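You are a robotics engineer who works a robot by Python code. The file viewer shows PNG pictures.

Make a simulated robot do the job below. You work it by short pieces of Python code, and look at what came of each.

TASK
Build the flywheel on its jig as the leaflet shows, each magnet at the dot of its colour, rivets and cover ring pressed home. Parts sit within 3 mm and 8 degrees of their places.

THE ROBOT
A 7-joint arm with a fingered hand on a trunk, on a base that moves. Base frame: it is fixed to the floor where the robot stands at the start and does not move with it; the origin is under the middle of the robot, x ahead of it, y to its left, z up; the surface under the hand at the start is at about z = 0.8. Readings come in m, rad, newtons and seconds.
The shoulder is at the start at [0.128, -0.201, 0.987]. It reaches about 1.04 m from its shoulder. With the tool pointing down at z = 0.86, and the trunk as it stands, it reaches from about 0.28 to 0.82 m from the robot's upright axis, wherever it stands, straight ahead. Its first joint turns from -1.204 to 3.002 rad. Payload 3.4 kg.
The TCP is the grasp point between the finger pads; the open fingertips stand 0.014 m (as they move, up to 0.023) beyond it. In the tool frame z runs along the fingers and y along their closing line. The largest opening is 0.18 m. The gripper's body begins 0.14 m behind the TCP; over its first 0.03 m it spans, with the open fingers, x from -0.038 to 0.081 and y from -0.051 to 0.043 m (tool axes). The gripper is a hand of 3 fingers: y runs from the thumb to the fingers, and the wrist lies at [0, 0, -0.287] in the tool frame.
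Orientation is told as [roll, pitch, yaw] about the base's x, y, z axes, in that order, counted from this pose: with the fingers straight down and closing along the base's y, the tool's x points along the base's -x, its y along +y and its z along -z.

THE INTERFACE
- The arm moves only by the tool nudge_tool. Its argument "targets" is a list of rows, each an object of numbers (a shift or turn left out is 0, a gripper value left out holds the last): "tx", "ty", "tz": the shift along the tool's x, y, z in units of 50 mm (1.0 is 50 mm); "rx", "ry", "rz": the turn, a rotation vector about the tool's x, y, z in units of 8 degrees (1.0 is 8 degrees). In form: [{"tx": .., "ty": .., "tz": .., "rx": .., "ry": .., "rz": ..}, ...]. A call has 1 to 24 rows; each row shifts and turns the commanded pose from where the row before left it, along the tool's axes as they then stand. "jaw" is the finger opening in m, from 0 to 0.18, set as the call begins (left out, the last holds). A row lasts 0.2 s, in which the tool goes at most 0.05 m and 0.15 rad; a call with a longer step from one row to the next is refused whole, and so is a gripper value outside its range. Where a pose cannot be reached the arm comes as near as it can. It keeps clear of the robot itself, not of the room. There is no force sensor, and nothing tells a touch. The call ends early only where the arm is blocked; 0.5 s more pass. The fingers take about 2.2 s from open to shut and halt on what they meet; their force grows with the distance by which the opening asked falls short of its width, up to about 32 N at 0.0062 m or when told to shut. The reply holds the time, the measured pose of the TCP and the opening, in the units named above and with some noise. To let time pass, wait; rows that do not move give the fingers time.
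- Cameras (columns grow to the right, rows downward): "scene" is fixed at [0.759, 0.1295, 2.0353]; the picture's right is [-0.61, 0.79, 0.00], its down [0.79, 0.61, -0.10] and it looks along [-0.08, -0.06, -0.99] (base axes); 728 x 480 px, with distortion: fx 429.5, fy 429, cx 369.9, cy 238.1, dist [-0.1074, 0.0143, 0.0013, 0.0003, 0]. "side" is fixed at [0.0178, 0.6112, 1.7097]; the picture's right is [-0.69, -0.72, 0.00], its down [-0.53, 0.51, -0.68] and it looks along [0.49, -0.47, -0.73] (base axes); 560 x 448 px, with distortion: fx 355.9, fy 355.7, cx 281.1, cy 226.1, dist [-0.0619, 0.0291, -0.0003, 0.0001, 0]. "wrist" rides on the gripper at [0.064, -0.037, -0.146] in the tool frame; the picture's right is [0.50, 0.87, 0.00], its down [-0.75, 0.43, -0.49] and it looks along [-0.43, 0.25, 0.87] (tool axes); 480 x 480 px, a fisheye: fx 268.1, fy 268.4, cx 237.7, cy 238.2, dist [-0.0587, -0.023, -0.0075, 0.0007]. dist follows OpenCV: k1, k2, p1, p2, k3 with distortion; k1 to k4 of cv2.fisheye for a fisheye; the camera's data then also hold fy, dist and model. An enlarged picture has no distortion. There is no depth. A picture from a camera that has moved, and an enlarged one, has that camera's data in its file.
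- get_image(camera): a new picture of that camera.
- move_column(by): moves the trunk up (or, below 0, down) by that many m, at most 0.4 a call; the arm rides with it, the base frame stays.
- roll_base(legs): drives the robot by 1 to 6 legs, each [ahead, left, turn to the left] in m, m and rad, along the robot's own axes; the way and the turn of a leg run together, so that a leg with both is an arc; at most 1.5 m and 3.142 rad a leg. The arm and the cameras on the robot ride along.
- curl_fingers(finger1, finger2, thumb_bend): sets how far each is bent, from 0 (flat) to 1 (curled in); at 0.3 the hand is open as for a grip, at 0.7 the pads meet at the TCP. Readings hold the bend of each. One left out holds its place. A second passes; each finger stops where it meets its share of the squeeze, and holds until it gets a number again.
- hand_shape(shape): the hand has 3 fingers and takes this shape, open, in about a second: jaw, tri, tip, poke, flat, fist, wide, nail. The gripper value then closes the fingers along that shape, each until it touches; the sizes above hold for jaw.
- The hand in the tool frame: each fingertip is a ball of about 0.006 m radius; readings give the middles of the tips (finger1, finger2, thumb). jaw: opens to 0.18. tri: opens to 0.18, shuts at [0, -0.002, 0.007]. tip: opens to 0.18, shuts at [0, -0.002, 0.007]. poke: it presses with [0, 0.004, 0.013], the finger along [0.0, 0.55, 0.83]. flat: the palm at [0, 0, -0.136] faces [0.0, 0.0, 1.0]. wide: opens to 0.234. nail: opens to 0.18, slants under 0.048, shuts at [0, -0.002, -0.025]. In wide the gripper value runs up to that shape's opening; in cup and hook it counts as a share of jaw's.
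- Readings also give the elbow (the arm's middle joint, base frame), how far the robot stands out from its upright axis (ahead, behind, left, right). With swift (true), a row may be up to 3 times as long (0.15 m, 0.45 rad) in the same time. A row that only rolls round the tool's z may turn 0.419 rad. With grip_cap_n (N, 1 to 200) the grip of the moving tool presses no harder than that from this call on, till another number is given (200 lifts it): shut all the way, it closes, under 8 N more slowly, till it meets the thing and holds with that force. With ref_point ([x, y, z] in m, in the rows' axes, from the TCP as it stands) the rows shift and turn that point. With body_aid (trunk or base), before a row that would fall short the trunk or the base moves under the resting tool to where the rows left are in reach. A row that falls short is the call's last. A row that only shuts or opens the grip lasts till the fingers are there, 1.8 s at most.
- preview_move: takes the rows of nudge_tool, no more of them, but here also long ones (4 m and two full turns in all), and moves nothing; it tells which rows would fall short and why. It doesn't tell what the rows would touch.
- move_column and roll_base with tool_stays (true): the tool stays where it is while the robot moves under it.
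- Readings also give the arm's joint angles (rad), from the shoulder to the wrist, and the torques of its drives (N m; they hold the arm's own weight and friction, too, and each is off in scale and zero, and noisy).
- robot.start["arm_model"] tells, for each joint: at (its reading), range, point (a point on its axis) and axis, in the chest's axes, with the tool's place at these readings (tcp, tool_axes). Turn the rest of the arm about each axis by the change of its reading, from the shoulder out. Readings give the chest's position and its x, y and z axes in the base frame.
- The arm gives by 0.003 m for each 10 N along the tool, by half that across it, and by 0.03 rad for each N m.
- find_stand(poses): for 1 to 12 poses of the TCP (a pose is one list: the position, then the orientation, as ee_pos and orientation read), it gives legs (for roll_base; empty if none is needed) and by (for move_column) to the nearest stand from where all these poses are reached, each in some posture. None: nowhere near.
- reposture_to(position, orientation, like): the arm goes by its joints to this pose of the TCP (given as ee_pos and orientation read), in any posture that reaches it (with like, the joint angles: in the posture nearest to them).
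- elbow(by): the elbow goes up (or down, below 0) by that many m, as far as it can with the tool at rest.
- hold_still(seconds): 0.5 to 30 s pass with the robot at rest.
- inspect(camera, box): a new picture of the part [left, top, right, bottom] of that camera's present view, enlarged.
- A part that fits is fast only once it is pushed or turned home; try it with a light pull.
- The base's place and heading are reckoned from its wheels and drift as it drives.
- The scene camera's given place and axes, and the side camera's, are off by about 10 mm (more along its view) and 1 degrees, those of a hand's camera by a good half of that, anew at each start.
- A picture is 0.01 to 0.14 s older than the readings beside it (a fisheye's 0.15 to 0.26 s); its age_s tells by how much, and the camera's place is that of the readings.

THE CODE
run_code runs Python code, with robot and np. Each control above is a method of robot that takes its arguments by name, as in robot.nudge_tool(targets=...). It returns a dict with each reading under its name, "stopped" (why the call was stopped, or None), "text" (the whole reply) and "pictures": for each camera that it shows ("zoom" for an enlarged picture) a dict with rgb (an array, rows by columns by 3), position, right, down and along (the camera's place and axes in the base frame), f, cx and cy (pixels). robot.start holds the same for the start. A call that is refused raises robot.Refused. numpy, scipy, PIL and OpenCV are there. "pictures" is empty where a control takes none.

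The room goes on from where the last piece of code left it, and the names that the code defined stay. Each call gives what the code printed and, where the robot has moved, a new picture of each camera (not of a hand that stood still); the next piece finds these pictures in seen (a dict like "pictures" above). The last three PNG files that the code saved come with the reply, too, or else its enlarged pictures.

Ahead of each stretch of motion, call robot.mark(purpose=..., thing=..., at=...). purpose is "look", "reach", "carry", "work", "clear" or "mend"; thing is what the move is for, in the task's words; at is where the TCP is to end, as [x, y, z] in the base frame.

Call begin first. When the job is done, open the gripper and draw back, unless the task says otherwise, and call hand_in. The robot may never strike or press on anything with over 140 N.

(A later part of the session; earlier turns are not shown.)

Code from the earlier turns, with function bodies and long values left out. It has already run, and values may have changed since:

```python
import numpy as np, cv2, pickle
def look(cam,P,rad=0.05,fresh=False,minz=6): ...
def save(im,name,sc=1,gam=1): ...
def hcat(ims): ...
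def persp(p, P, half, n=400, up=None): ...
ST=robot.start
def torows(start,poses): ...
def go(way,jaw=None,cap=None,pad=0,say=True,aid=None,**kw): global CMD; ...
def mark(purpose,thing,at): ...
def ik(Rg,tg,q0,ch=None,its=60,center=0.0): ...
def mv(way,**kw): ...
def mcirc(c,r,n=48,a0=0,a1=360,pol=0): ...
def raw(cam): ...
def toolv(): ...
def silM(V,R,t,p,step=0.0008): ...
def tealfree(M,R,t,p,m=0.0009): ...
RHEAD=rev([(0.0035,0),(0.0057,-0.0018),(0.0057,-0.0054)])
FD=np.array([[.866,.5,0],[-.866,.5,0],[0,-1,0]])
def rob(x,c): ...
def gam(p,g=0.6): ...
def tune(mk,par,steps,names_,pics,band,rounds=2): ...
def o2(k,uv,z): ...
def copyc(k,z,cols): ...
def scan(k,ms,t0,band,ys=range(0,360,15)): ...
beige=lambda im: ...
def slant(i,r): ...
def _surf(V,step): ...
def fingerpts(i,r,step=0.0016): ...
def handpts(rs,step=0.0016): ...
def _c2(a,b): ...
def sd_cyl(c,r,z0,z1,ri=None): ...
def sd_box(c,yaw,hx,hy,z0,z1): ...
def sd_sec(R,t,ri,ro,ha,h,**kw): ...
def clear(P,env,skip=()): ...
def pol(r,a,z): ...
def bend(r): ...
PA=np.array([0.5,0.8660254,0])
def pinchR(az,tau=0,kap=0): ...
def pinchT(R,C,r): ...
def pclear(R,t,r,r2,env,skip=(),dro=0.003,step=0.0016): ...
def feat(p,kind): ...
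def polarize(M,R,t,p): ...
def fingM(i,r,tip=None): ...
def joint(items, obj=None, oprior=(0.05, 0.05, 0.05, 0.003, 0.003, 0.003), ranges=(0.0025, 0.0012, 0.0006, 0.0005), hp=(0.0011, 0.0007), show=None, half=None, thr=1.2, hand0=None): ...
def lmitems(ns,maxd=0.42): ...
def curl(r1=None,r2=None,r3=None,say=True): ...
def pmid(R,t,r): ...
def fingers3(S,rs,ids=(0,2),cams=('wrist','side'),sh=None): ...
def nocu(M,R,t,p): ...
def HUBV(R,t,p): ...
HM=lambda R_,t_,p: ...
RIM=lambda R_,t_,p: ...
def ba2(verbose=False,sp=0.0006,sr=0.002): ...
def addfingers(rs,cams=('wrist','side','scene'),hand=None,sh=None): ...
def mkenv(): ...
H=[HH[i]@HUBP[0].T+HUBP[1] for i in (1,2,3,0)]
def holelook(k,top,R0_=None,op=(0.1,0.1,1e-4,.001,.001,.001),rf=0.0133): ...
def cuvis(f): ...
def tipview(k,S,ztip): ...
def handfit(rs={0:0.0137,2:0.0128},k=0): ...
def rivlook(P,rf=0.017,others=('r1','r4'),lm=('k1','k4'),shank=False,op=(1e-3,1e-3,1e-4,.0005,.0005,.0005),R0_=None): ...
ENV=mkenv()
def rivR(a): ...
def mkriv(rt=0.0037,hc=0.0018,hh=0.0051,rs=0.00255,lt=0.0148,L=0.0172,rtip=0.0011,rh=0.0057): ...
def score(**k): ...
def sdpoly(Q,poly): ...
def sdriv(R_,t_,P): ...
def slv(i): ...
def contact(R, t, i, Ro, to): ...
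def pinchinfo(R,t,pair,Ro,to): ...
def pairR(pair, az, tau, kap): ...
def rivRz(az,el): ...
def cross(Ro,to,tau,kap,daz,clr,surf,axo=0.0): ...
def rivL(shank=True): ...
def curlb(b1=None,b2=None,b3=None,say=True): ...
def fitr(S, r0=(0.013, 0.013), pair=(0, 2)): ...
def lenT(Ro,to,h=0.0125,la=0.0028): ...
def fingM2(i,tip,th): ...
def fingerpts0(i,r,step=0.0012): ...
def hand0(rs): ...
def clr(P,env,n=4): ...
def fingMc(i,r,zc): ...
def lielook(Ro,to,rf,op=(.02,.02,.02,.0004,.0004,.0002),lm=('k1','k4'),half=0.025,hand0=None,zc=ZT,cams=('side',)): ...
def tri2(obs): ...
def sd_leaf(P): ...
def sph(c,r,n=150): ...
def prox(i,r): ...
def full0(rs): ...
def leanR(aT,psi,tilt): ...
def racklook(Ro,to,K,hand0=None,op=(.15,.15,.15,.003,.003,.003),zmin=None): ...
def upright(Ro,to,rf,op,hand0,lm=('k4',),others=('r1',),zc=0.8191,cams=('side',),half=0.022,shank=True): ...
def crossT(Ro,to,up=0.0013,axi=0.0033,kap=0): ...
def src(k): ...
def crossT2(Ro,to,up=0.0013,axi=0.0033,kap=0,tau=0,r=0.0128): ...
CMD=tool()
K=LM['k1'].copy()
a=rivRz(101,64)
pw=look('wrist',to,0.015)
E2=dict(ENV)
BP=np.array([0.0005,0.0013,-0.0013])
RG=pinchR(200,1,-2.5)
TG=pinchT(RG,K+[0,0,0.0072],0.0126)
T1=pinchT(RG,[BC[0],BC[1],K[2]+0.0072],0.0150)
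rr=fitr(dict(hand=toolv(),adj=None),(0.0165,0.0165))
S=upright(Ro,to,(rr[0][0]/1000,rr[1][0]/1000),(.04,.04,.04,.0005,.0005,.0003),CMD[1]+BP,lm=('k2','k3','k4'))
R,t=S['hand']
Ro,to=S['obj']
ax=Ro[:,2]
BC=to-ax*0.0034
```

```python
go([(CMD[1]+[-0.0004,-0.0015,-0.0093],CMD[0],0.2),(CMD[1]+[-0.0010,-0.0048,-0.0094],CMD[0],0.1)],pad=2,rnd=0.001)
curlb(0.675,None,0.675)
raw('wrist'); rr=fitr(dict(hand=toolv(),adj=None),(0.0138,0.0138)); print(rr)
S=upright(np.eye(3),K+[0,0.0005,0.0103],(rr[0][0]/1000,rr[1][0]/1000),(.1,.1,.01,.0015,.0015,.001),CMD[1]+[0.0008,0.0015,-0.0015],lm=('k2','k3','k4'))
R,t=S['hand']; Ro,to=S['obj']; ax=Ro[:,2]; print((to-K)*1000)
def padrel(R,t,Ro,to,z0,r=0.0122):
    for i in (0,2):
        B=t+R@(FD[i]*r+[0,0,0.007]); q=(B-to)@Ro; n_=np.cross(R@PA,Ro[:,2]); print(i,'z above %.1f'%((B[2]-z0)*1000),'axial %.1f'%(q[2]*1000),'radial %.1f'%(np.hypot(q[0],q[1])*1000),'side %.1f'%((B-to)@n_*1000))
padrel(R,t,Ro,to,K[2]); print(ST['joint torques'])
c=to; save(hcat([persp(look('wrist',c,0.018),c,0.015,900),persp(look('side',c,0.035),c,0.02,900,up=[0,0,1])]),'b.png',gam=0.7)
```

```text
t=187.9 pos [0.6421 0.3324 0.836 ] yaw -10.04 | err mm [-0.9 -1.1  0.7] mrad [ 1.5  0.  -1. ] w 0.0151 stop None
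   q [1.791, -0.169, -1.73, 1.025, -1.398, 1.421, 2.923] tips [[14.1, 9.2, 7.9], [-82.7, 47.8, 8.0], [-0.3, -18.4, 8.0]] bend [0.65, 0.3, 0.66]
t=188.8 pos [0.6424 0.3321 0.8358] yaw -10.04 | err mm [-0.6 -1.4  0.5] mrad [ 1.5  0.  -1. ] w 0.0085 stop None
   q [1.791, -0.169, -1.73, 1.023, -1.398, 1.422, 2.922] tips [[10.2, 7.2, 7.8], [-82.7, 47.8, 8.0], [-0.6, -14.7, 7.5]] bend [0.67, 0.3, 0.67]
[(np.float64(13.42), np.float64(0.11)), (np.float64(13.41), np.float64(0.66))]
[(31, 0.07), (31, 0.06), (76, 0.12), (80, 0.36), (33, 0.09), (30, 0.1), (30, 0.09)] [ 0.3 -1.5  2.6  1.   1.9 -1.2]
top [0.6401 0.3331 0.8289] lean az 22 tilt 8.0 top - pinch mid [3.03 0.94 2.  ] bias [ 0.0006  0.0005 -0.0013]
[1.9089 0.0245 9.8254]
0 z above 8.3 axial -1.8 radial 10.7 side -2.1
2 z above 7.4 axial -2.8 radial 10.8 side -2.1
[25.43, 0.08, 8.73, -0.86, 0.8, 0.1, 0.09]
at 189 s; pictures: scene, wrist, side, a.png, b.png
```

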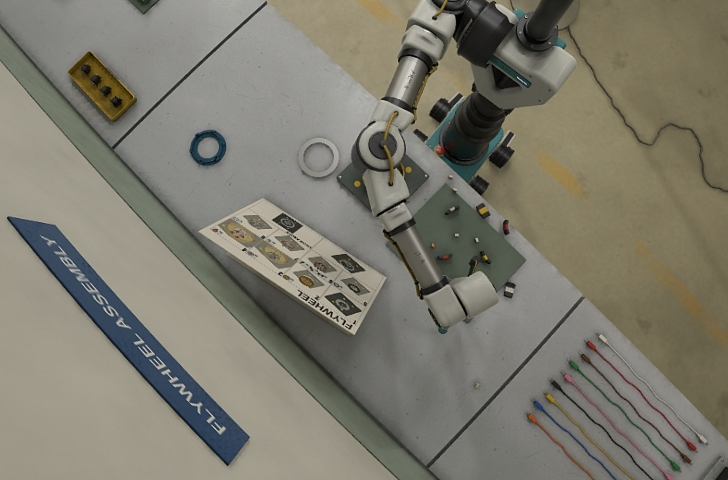

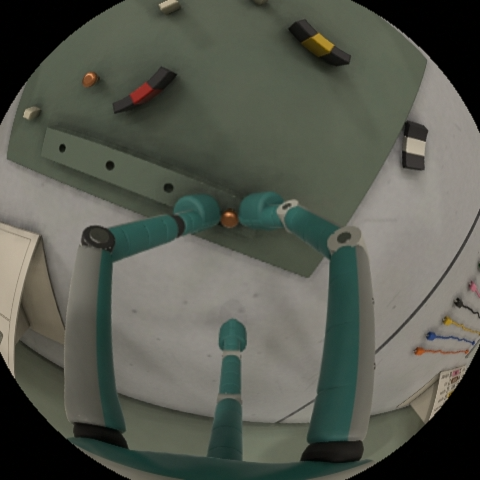

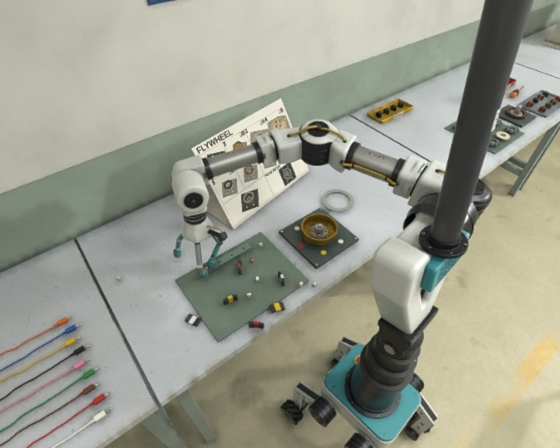

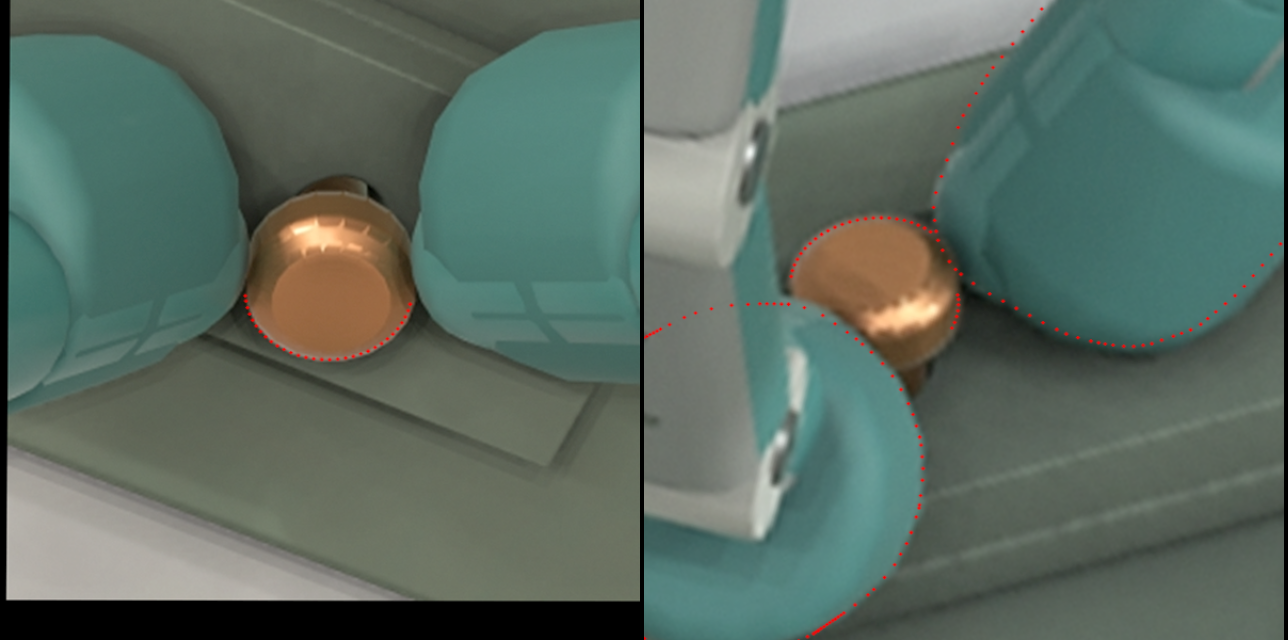

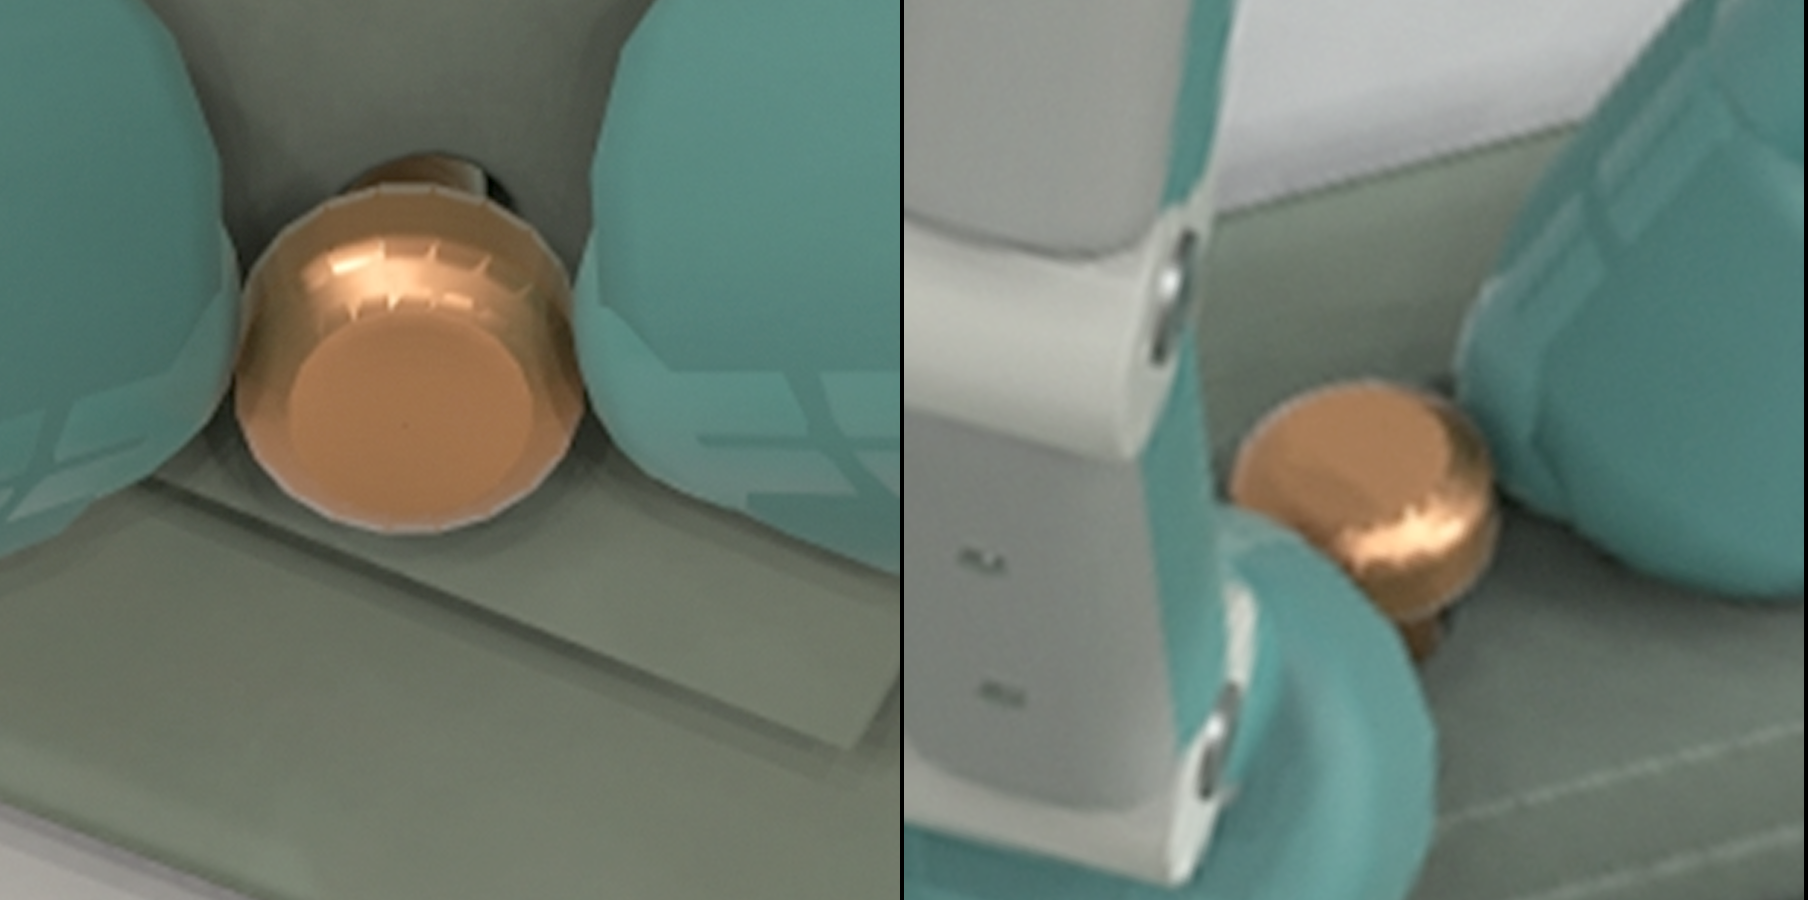

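```python
curlb(0.665,None,0.665)
go([(CMD[1]+[0.0029,0.0011,-0.0011],CMD[0],0.1)],pad=3)
raw('wrist'); rr=fitr(dict(hand=toolv(),adj=None),(0.015,0.015)); print(rr)
S=upright(Ro,to,(rr[0][0]/1000,rr[1][0]/1000),(.1,.1,.01,.0015,.0015,.0005),CMD[1]+[0.0006,0.0008,-0.0013],lm=('k2','k3','k4'))
R,t=S['hand']; Ro,to=S['obj']; ax=Ro[:,2]; print((to-K)*1000)
padrel(R,t,Ro,to,K[2]); print(ST['joint torques'])
c=to; save(hcat([persp(look('wrist',c,0.018),c,0.015,900),persp(look('side',c,0.035),c,0.02,900,up=[0,0,1])]),'b.png',gam=0.7)
```

```text
t=189.7 pos [0.6424 0.3322 0.8359] yaw -10.04 | err mm [-0.6 -1.3  0.6] mrad [ 1.5  0.  -1. ] w 0.0117 stop None
   q [1.791, -0.169, -1.73, 1.023, -1.398, 1.422, 2.922] tips [[12.9, 8.6, 8.0], [-82.7, 47.8, 8.0], [-0.8, -15.4, 8.2]] bend [0.66, 0.3, 0.67]
t=191.2 pos [0.6437 0.3343 0.8348] yaw -10.04 | err mm [-2.2 -0.3  0.6] mrad [-3.4  0.9 -1. ] w 0.0111 stop None
   q [1.789, -0.176, -1.73, 1.005, -1.398, 1.422, 2.913] tips [[13.9, 8.4, 6.8], [-82.7, 47.8, 8.0], [0.3, -14.8, 7.1]] bend [0.66, 0.3, 0.66]
[(np.float64(15.09), np.float64(0.14)), (np.float64(14.35), np.float64(0.47))]
[(34, 0.06), (30, 0.04), (73, 0.11), (63, 0.36), (30, 0.08), (30, 0.09), (30, 0.09)] [ 1.8 -0.8  1.   2.   1.8 -1.7]
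top [0.6395 0.3334 0.8296] lean az 32 tilt 15.3 top - pinch mid [-0.17 -0.47  3.59] bias [ 0.0003  0.0011 -0.0011]
[ 1.3183  0.3844 10.5154]
0 z above 7.4 axial -2.1 radial 11.0 side 2.0
2 z above 6.5 axial -4.2 radial 10.4 side 2.0
[23.84, -0.27, 8.02, -1.12, 0.67, 0.21, 0.12]
at 191 s; pictures: scene, wrist, side, a.png, b.png
```

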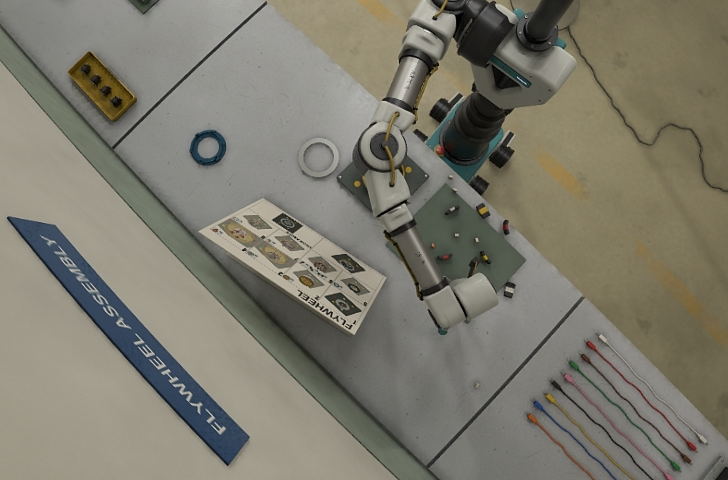

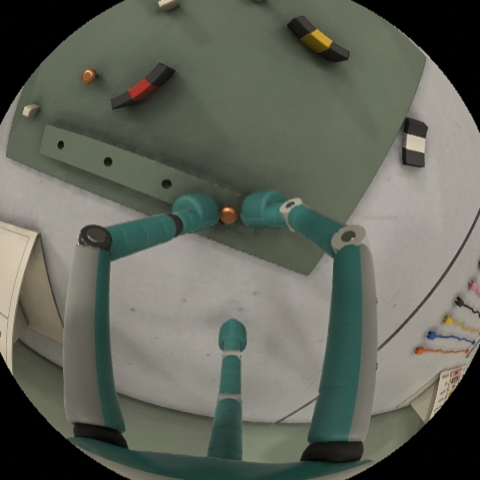

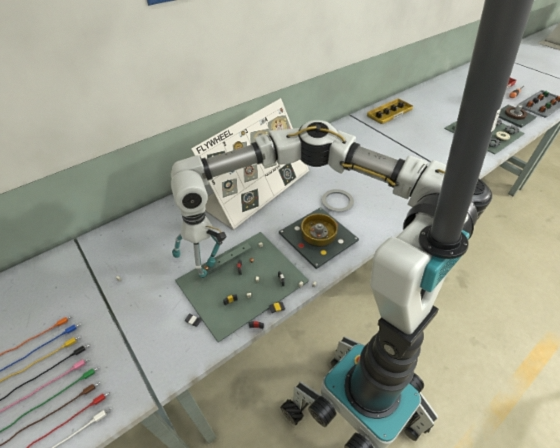

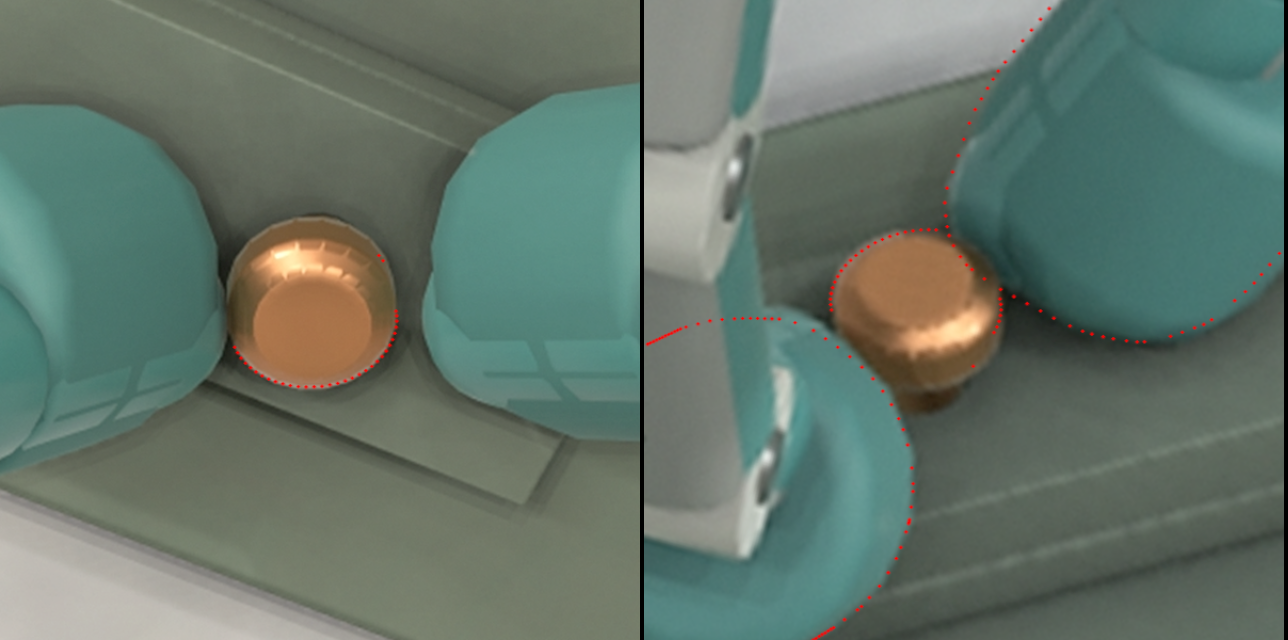

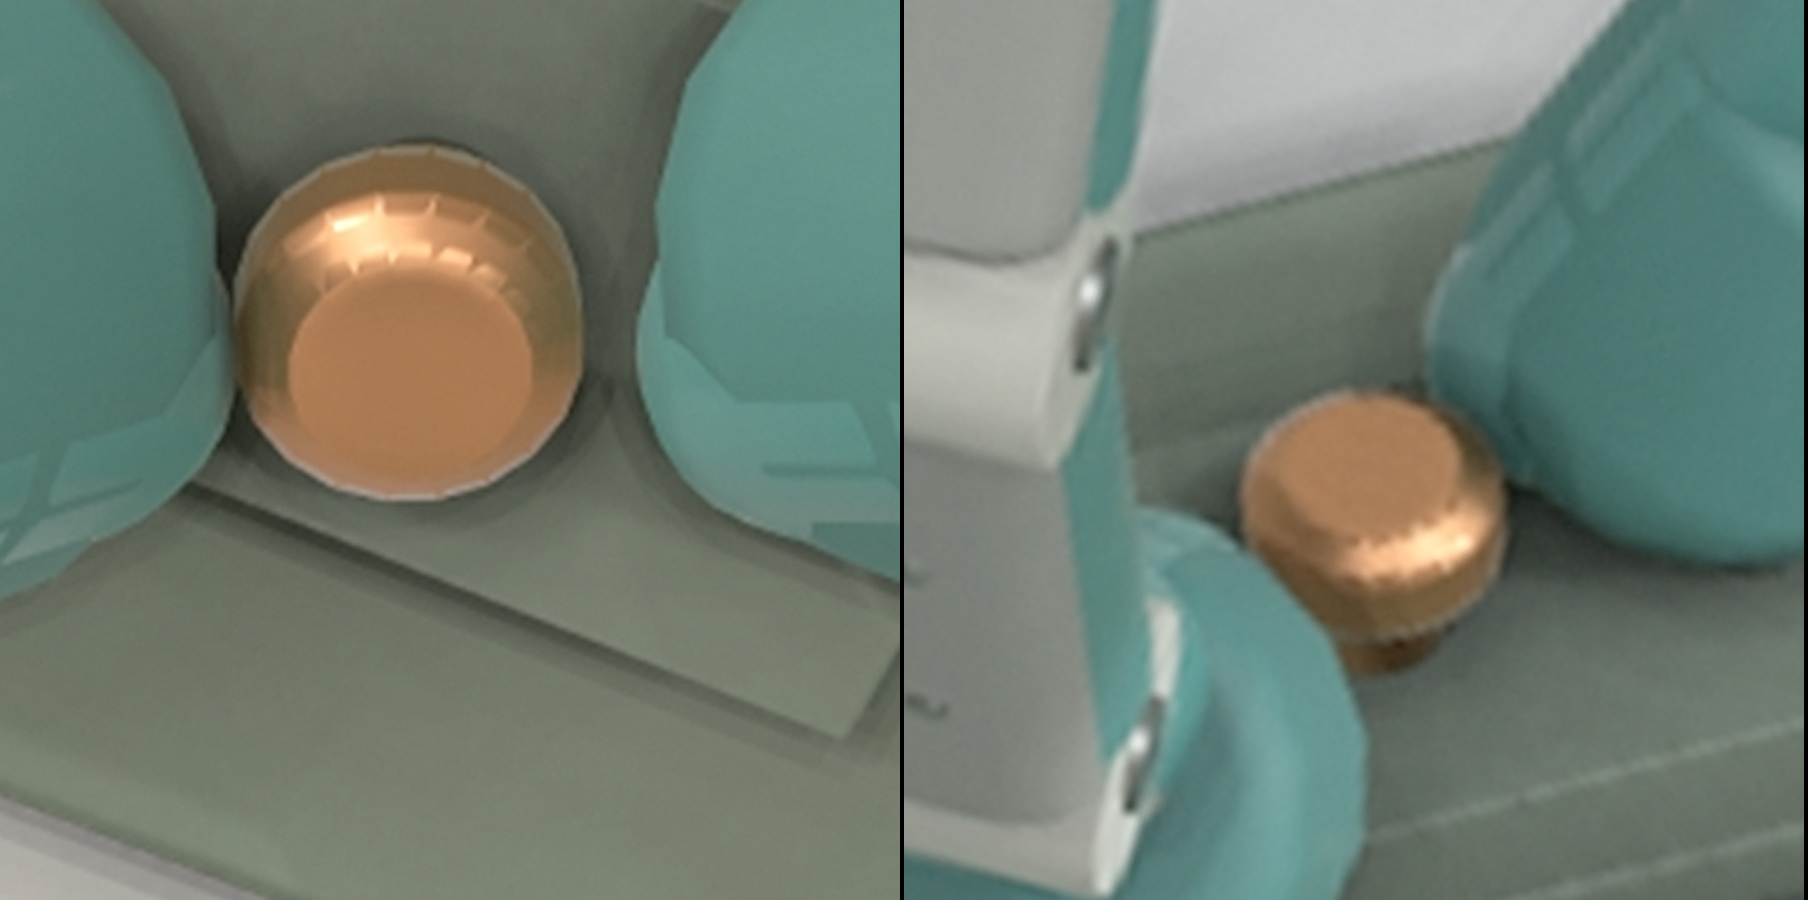

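```python
def upr2(Ro,to,rf,hand0,op=(.1,.1,.001,.001,.001,.0004),lm=('k2','k3','k4'),zc=0.8191,cams=('side',),extra=()):
    raw('wrist'); R,t=toolv(); sh=[]; c=to-Ro[:,2]*0.004
    HD=lambda R,t,p:tealfree(silM(RHEAD,R,t,p)[0],R,t,p,0.0004)
    TF=lambda R,t,p:tealfree(mcirc([0,0,0],0.0038,36),R,t,p)
    pw=look('wrist',c,0.02); items=[(feat(pw,'cu'),HD,'obj'),(pw,TF,'obj')]
    for cam in cams:
        pd=look(cam,(t+c)/2,0.04); pdt=feat(pd,'teal'); items+=[(feat(pd,'cu'),HD,'obj')]+[(pdt,fingMc(i,r_,zc),'hand',0.0004) for i,r_ in zip((0,2),rf)]
    S=joint(items+lmitems(lm)+list(extra),(Ro,to),oprior=op,show=sh,hp=(0.002,0.0008),half=0.014,ranges=(0.0015,0.0008,0.0005,0.0004),hand0=hand0)
    R,t=S['hand']; R_,t_=S['obj']; print(S['fit'],np.round(S['dh']*1000,1))
    print('top',t_,'lean az %.0f tilt %.1f'%(np.degrees(np.arctan2(R_[1,2],R_[0,2])),np.degrees(np.arccos(R_[2,2]))),'bias',t-CMD[1])
    save(hcat([cv2.resize(s,(700,700)) for s in sh[:1+len(cams)]]),'a.png',gam=0.8); return S
S=upr2(np.eye(3),K+[0.0008,0.0002,0.0099],(0.0151,0.0144),S['hand'][1])
R,t=S['hand']; Ro,to=S['obj']; print((to-K)*1000); padrel(R,t,Ro,to,K[2])
```

```text
[(40, 0.08), (36, 0.13), (33, 0.07), (76, 0.12), (64, 0.33), (30, 0.09)] [ 0.7 -0.6  1.2  2.1  1.8 -2. ]
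top [0.6388 0.3329 0.8288] lean az -133 tilt 1.6 bias [ 0.0003  0.0011 -0.0014]
[ 0.627  -0.1981  9.7221]
0 z above 7.1 axial -2.8 radial 11.1 side 1.9
2 z above 6.2 axial -3.4 radial 10.4 side 1.9
at 191 s; pictures: a.png
```

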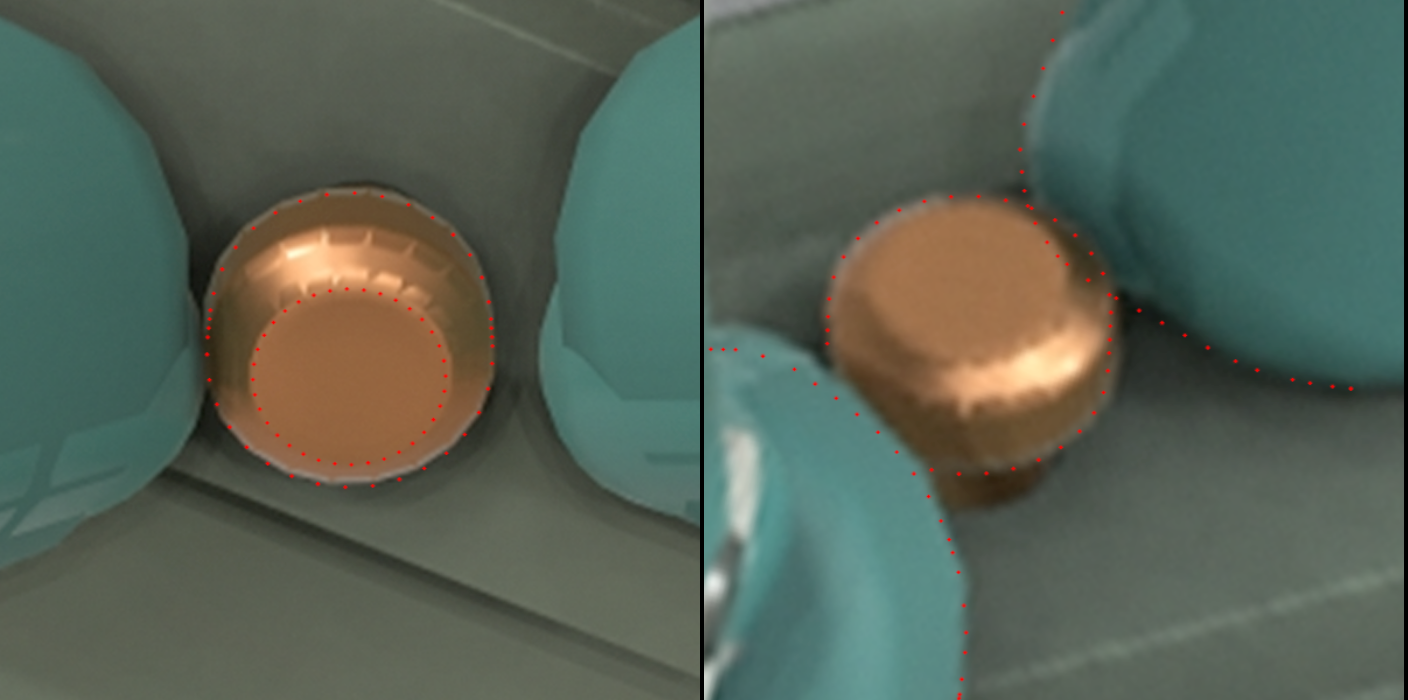

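```python
go([(CMD[1]+[-0.0015,-0.0009,0.0],CMD[0],0.1)],pad=3)
S=upr2(Ro,to,(0.0151,0.0144),S['hand'][1]+[-0.0013,-0.0008,0],op=(.03,.03,.001,.0004,.0004,.0002))
R,t=S['hand']; Ro,to=S['obj']; print((to-K)*1000); padrel(R,t,Ro,to,K[2],0.0134)
```

```text
t=192.7 pos [0.6443 0.3333 0.8352] yaw -10.04 | err mm [-0.1 -0.4  1. ] mrad [-3.4  0.9 -1. ] w 0.0126 stop None
   q [1.789, -0.171, -1.731, 1.014, -1.398, 1.422, 2.916] tips [[13.8, 7.9, 7.2], [-82.7, 47.8, 8.0], [-0.2, -17.3, 6.7]] bend [0.66, 0.3, 0.65]
[(40, 0.1), (36, 0.1), (32, 0.1), (72, 0.23), (8, 0.19), (30, 0.09), (30, 0.09)] [ 1.8 -0.6  2.9  1.5  1.2 -2.3]
top [0.6387 0.3327 0.829 ] lean az -126 tilt 1.2 bias [ 0.0011  0.0005 -0.0021]
[ 0.5208 -0.3324  9.91  ]
0 z above 6.4 axial -3.6 radial 10.9 side 0.3
2 z above 5.4 axial -4.4 radial 12.3 side 0.3
at 193 s; pictures: scene, wrist, side, a.png
```

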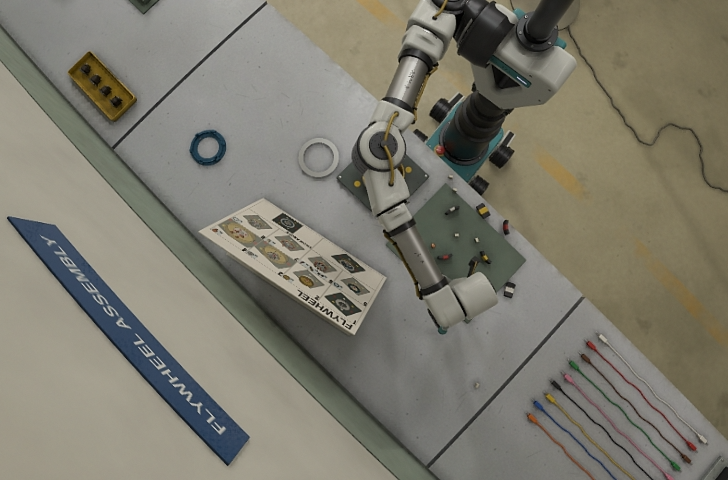

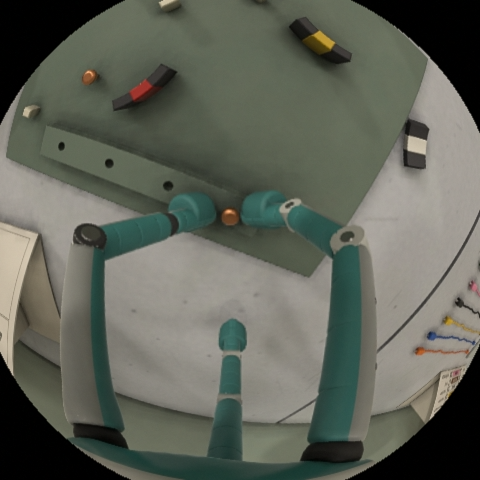

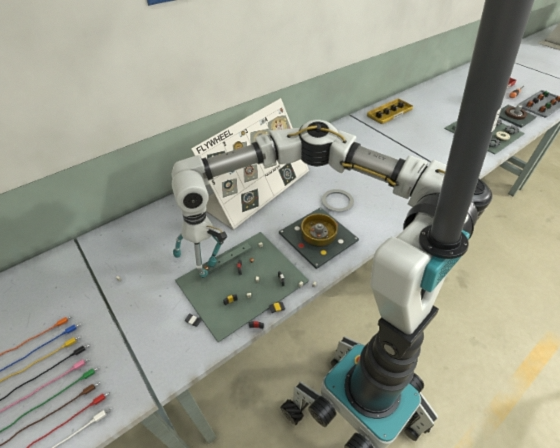

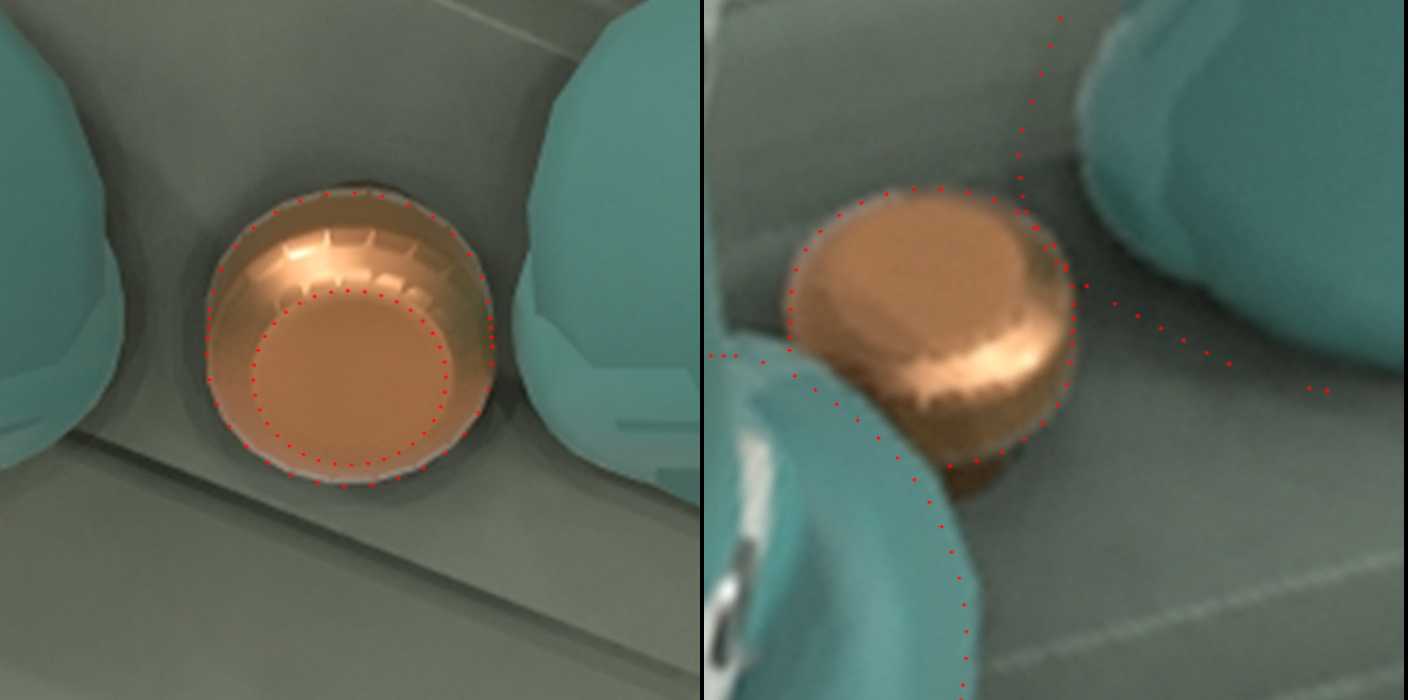

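```python
raw('wrist'); rr=fitr(dict(hand=toolv(),adj=None),(0.0152,0.017)); print(rr)
S=upr2(Ro,to,(rr[0][0]/1000,rr[1][0]/1000),CMD[1]+[0.0006,0.001,-0.0013],op=(.03,.03,.001,.0004,.0004,.0002))
R,t=S['hand']; Ro,to=S['obj']; print((to-K)*1000); padrel(R,t,Ro,to,K[2],0.0134); print(ST['joint torques'])
```

```text
[(np.float64(15.12), np.float64(0.16)), (np.float64(16.62), np.float64(0.08))]
[(40, 0.1), (36, 0.11), (32, 0.09), (74, 0.19), (67, 0.22), (30, 0.1), (30, 0.09)] [ 2.8 -1.1  3.7  1.4  1.1 -2.1]
top [0.6386 0.3327 0.8291] lean az -120 tilt 1.2 bias [ 0.001   0.0005 -0.002 ]
[ 0.4293 -0.3366 10.0273]
0 z above 6.5 axial -3.6 radial 10.9 side 0.3
2 z above 5.5 axial -4.4 radial 12.3 side 0.3
[23.66, 0.38, 7.7, -1.12, 0.77, -0.05, 0.11]
at 193 s; pictures: a.png
```

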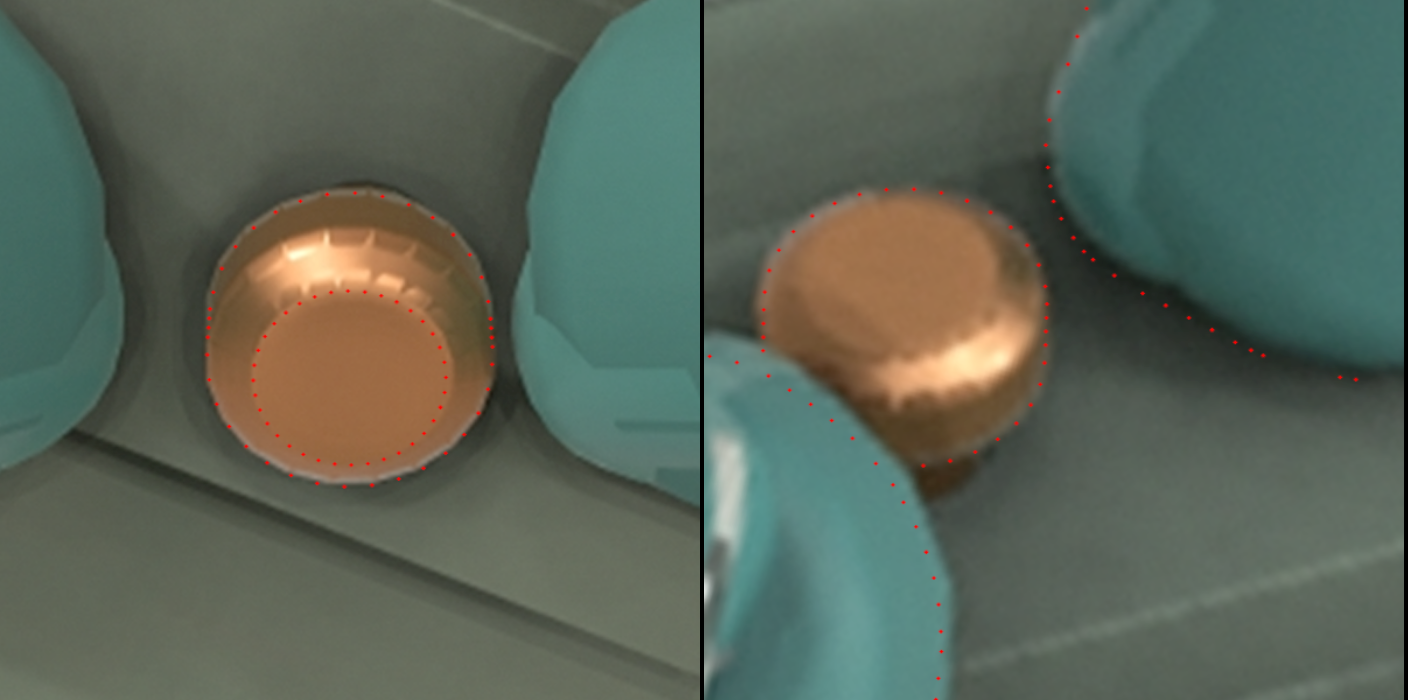

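```python
curlb(0.681,None,0.682)
raw('wrist'); R,t=toolv(); c=pmid(R,t,0.0134)
im1=[persp(look('wrist',c,0.018),c,0.017,490)['rgb'],persp(look('side',c,0.035),c,0.02,490,up=[0,0,1])['rgb']]
mark('carry','rivet',H[2]+[0,0,0.02])
go([(CMD[1]+[0,0,0.014],CMD[0],0.2)],pad=3)
raw('wrist'); R,t=toolv(); c=pmid(R,t,0.0134)
im1+=[persp(look('wrist',c,0.018),c,0.017,490)['rgb'],persp(look('side',c,0.035),c-[0,0,0.004],0.02,490,up=[0,0,1])['rgb']]
save(hcat(im1),'a.png',gam=0.7)
```

```text
t=194.2 pos [0.644  0.3333 0.8355] yaw -10.04 | err mm [-0.4 -0.4  1.3] mrad [-3.4  0.9 -1. ] w 0.0057 stop None
   q [1.789, -0.171, -1.73, 1.016, -1.398, 1.422, 2.916] tips [[10.8, 4.8, 6.7], [-82.7, 47.8, 8.0], [0.4, -11.8, 7.2]] bend [0.67, 0.3, 0.68]
t=195.5 pos [0.6439 0.3338 0.8491] yaw -9.98 | err mm [-0.5  0.1  0.9] mrad [ 1.5  0.  -0. ] w 0.0056 stop None
   q [1.806, -0.169, -1.719, 1.018, -1.388, 1.438, 2.916] tips [[15.0, 4.2, 8.1], [-82.7, 47.8, 8.0], [0.3, -11.4, 7.2]] bend [0.66, 0.3, 0.67]
at 196 s; pictures: scene, wrist, side, a.png
```

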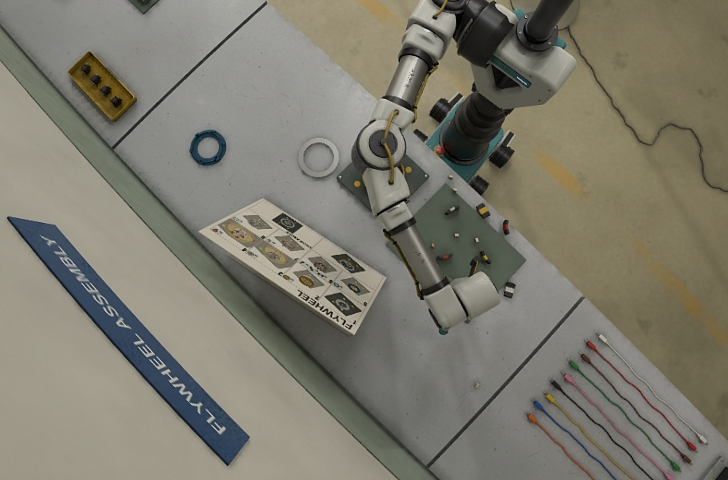

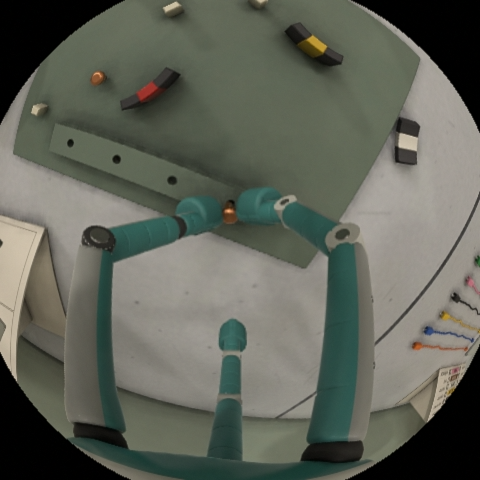

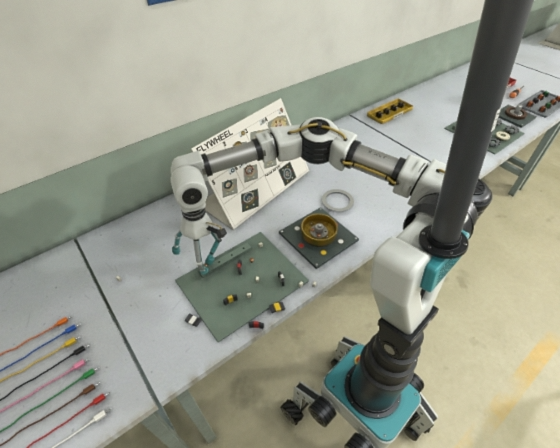

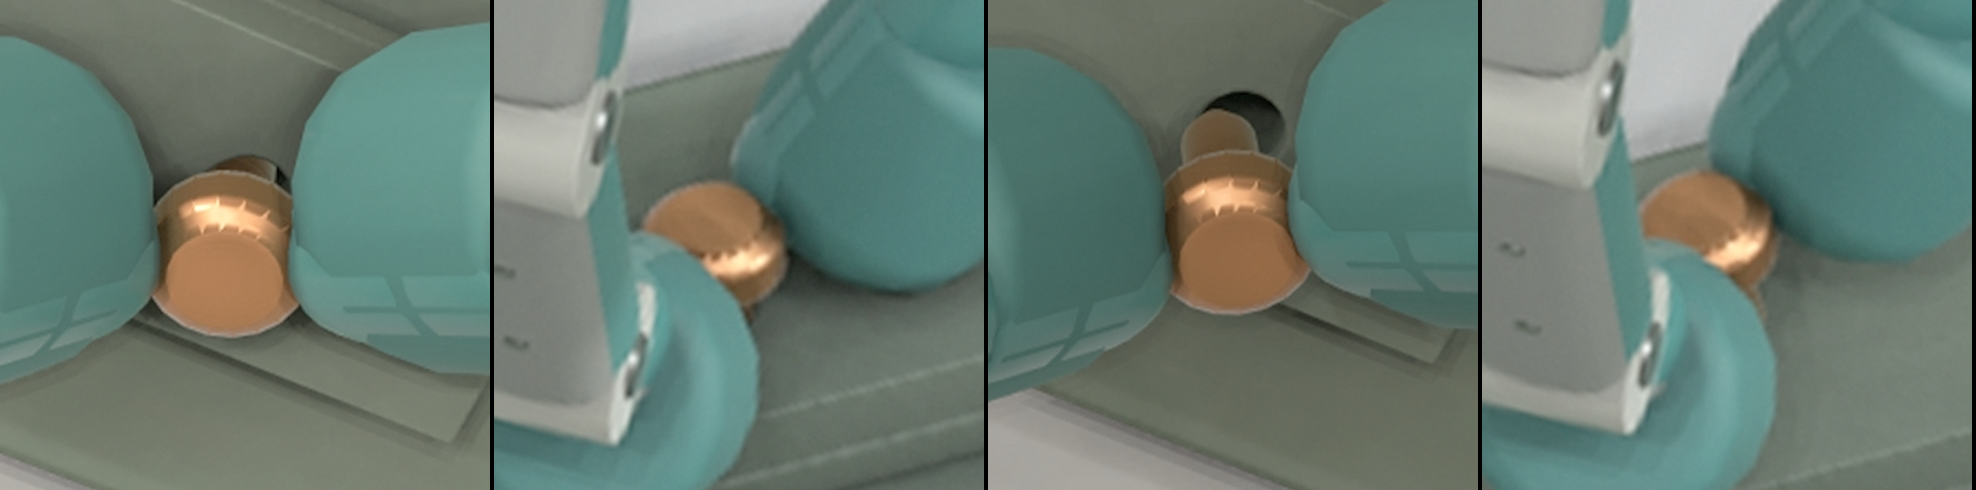

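```python
def inhand(Ro,to,hand0,lm=(),cams=('side','scene'),op=(.12,.12,.001,.002,.002,.001),extra=(),half=0.016):
    raw('wrist'); sh=[]; c=to-Ro[:,2]*0.006
    TF=lambda R,t,p:tealfree(mcirc([0,0,0],0.0039,36),R,t,p)
    pw=look('wrist',c,0.022); items=[(feat(pw,'cu'),rivL(),'obj'),(pw,TF,'obj')]
    for cam in cams: items+=[(feat(look(cam,c,0.025),'cu'),cuvis(rivL()),'obj')]
    S=joint(items+lmitems(lm)+list(extra),(Ro,to),oprior=op,show=sh,hp=(0.002,0.0008),half=half,ranges=(0.0025,0.0015,0.0008,0.0005),hand0=hand0)
    R,t=S['hand']; R_,t_=S['obj']; print(S['fit'],np.round(S['dh']*1000,1)); S['RI']=(R.T@R_,R.T@(t_-t)); S['tip']=t_-R_[:,2]*0.0172
    print('top',t_,'lean az %.0f tilt %.1f'%(np.degrees(np.arctan2(R_[1,2],R_[0,2])),np.degrees(np.arccos(R_[2,2]))),'bias',t-CMD[1],'in tool',S['RI'][0][:,2],S['RI'][1])
    save(hcat([cv2.resize(s,(640,640)) for s in sh[:1+len(cams)]]),'a.png',gam=0.8); return S
th=CMD[1]+[0.0008,0.001,-0.0008]; R,t=toolv()
S=inhand(rivRz(30,82),th+R@[0.0058,-0.003,0.004],th,lm=('k2','k3','k4'),cams=('side',))
RI=S['RI']
```

```text
[(57, 0.11), (31, 0.14), (17, 0.07), (30, 0.08), (30, 0.1), (30, 0.07)] [ 1.8  0.3  0.6  0.8  1.  -1.6]
top [0.6393 0.3332 0.8416] lean az 37 tilt 16.2 bias [ 0.0004  0.0005 -0.0014] in tool [-0.1832  0.2508 -0.9506] [ 0.0052 -0.0022  0.0051]
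at 196 s; pictures: a.png
```

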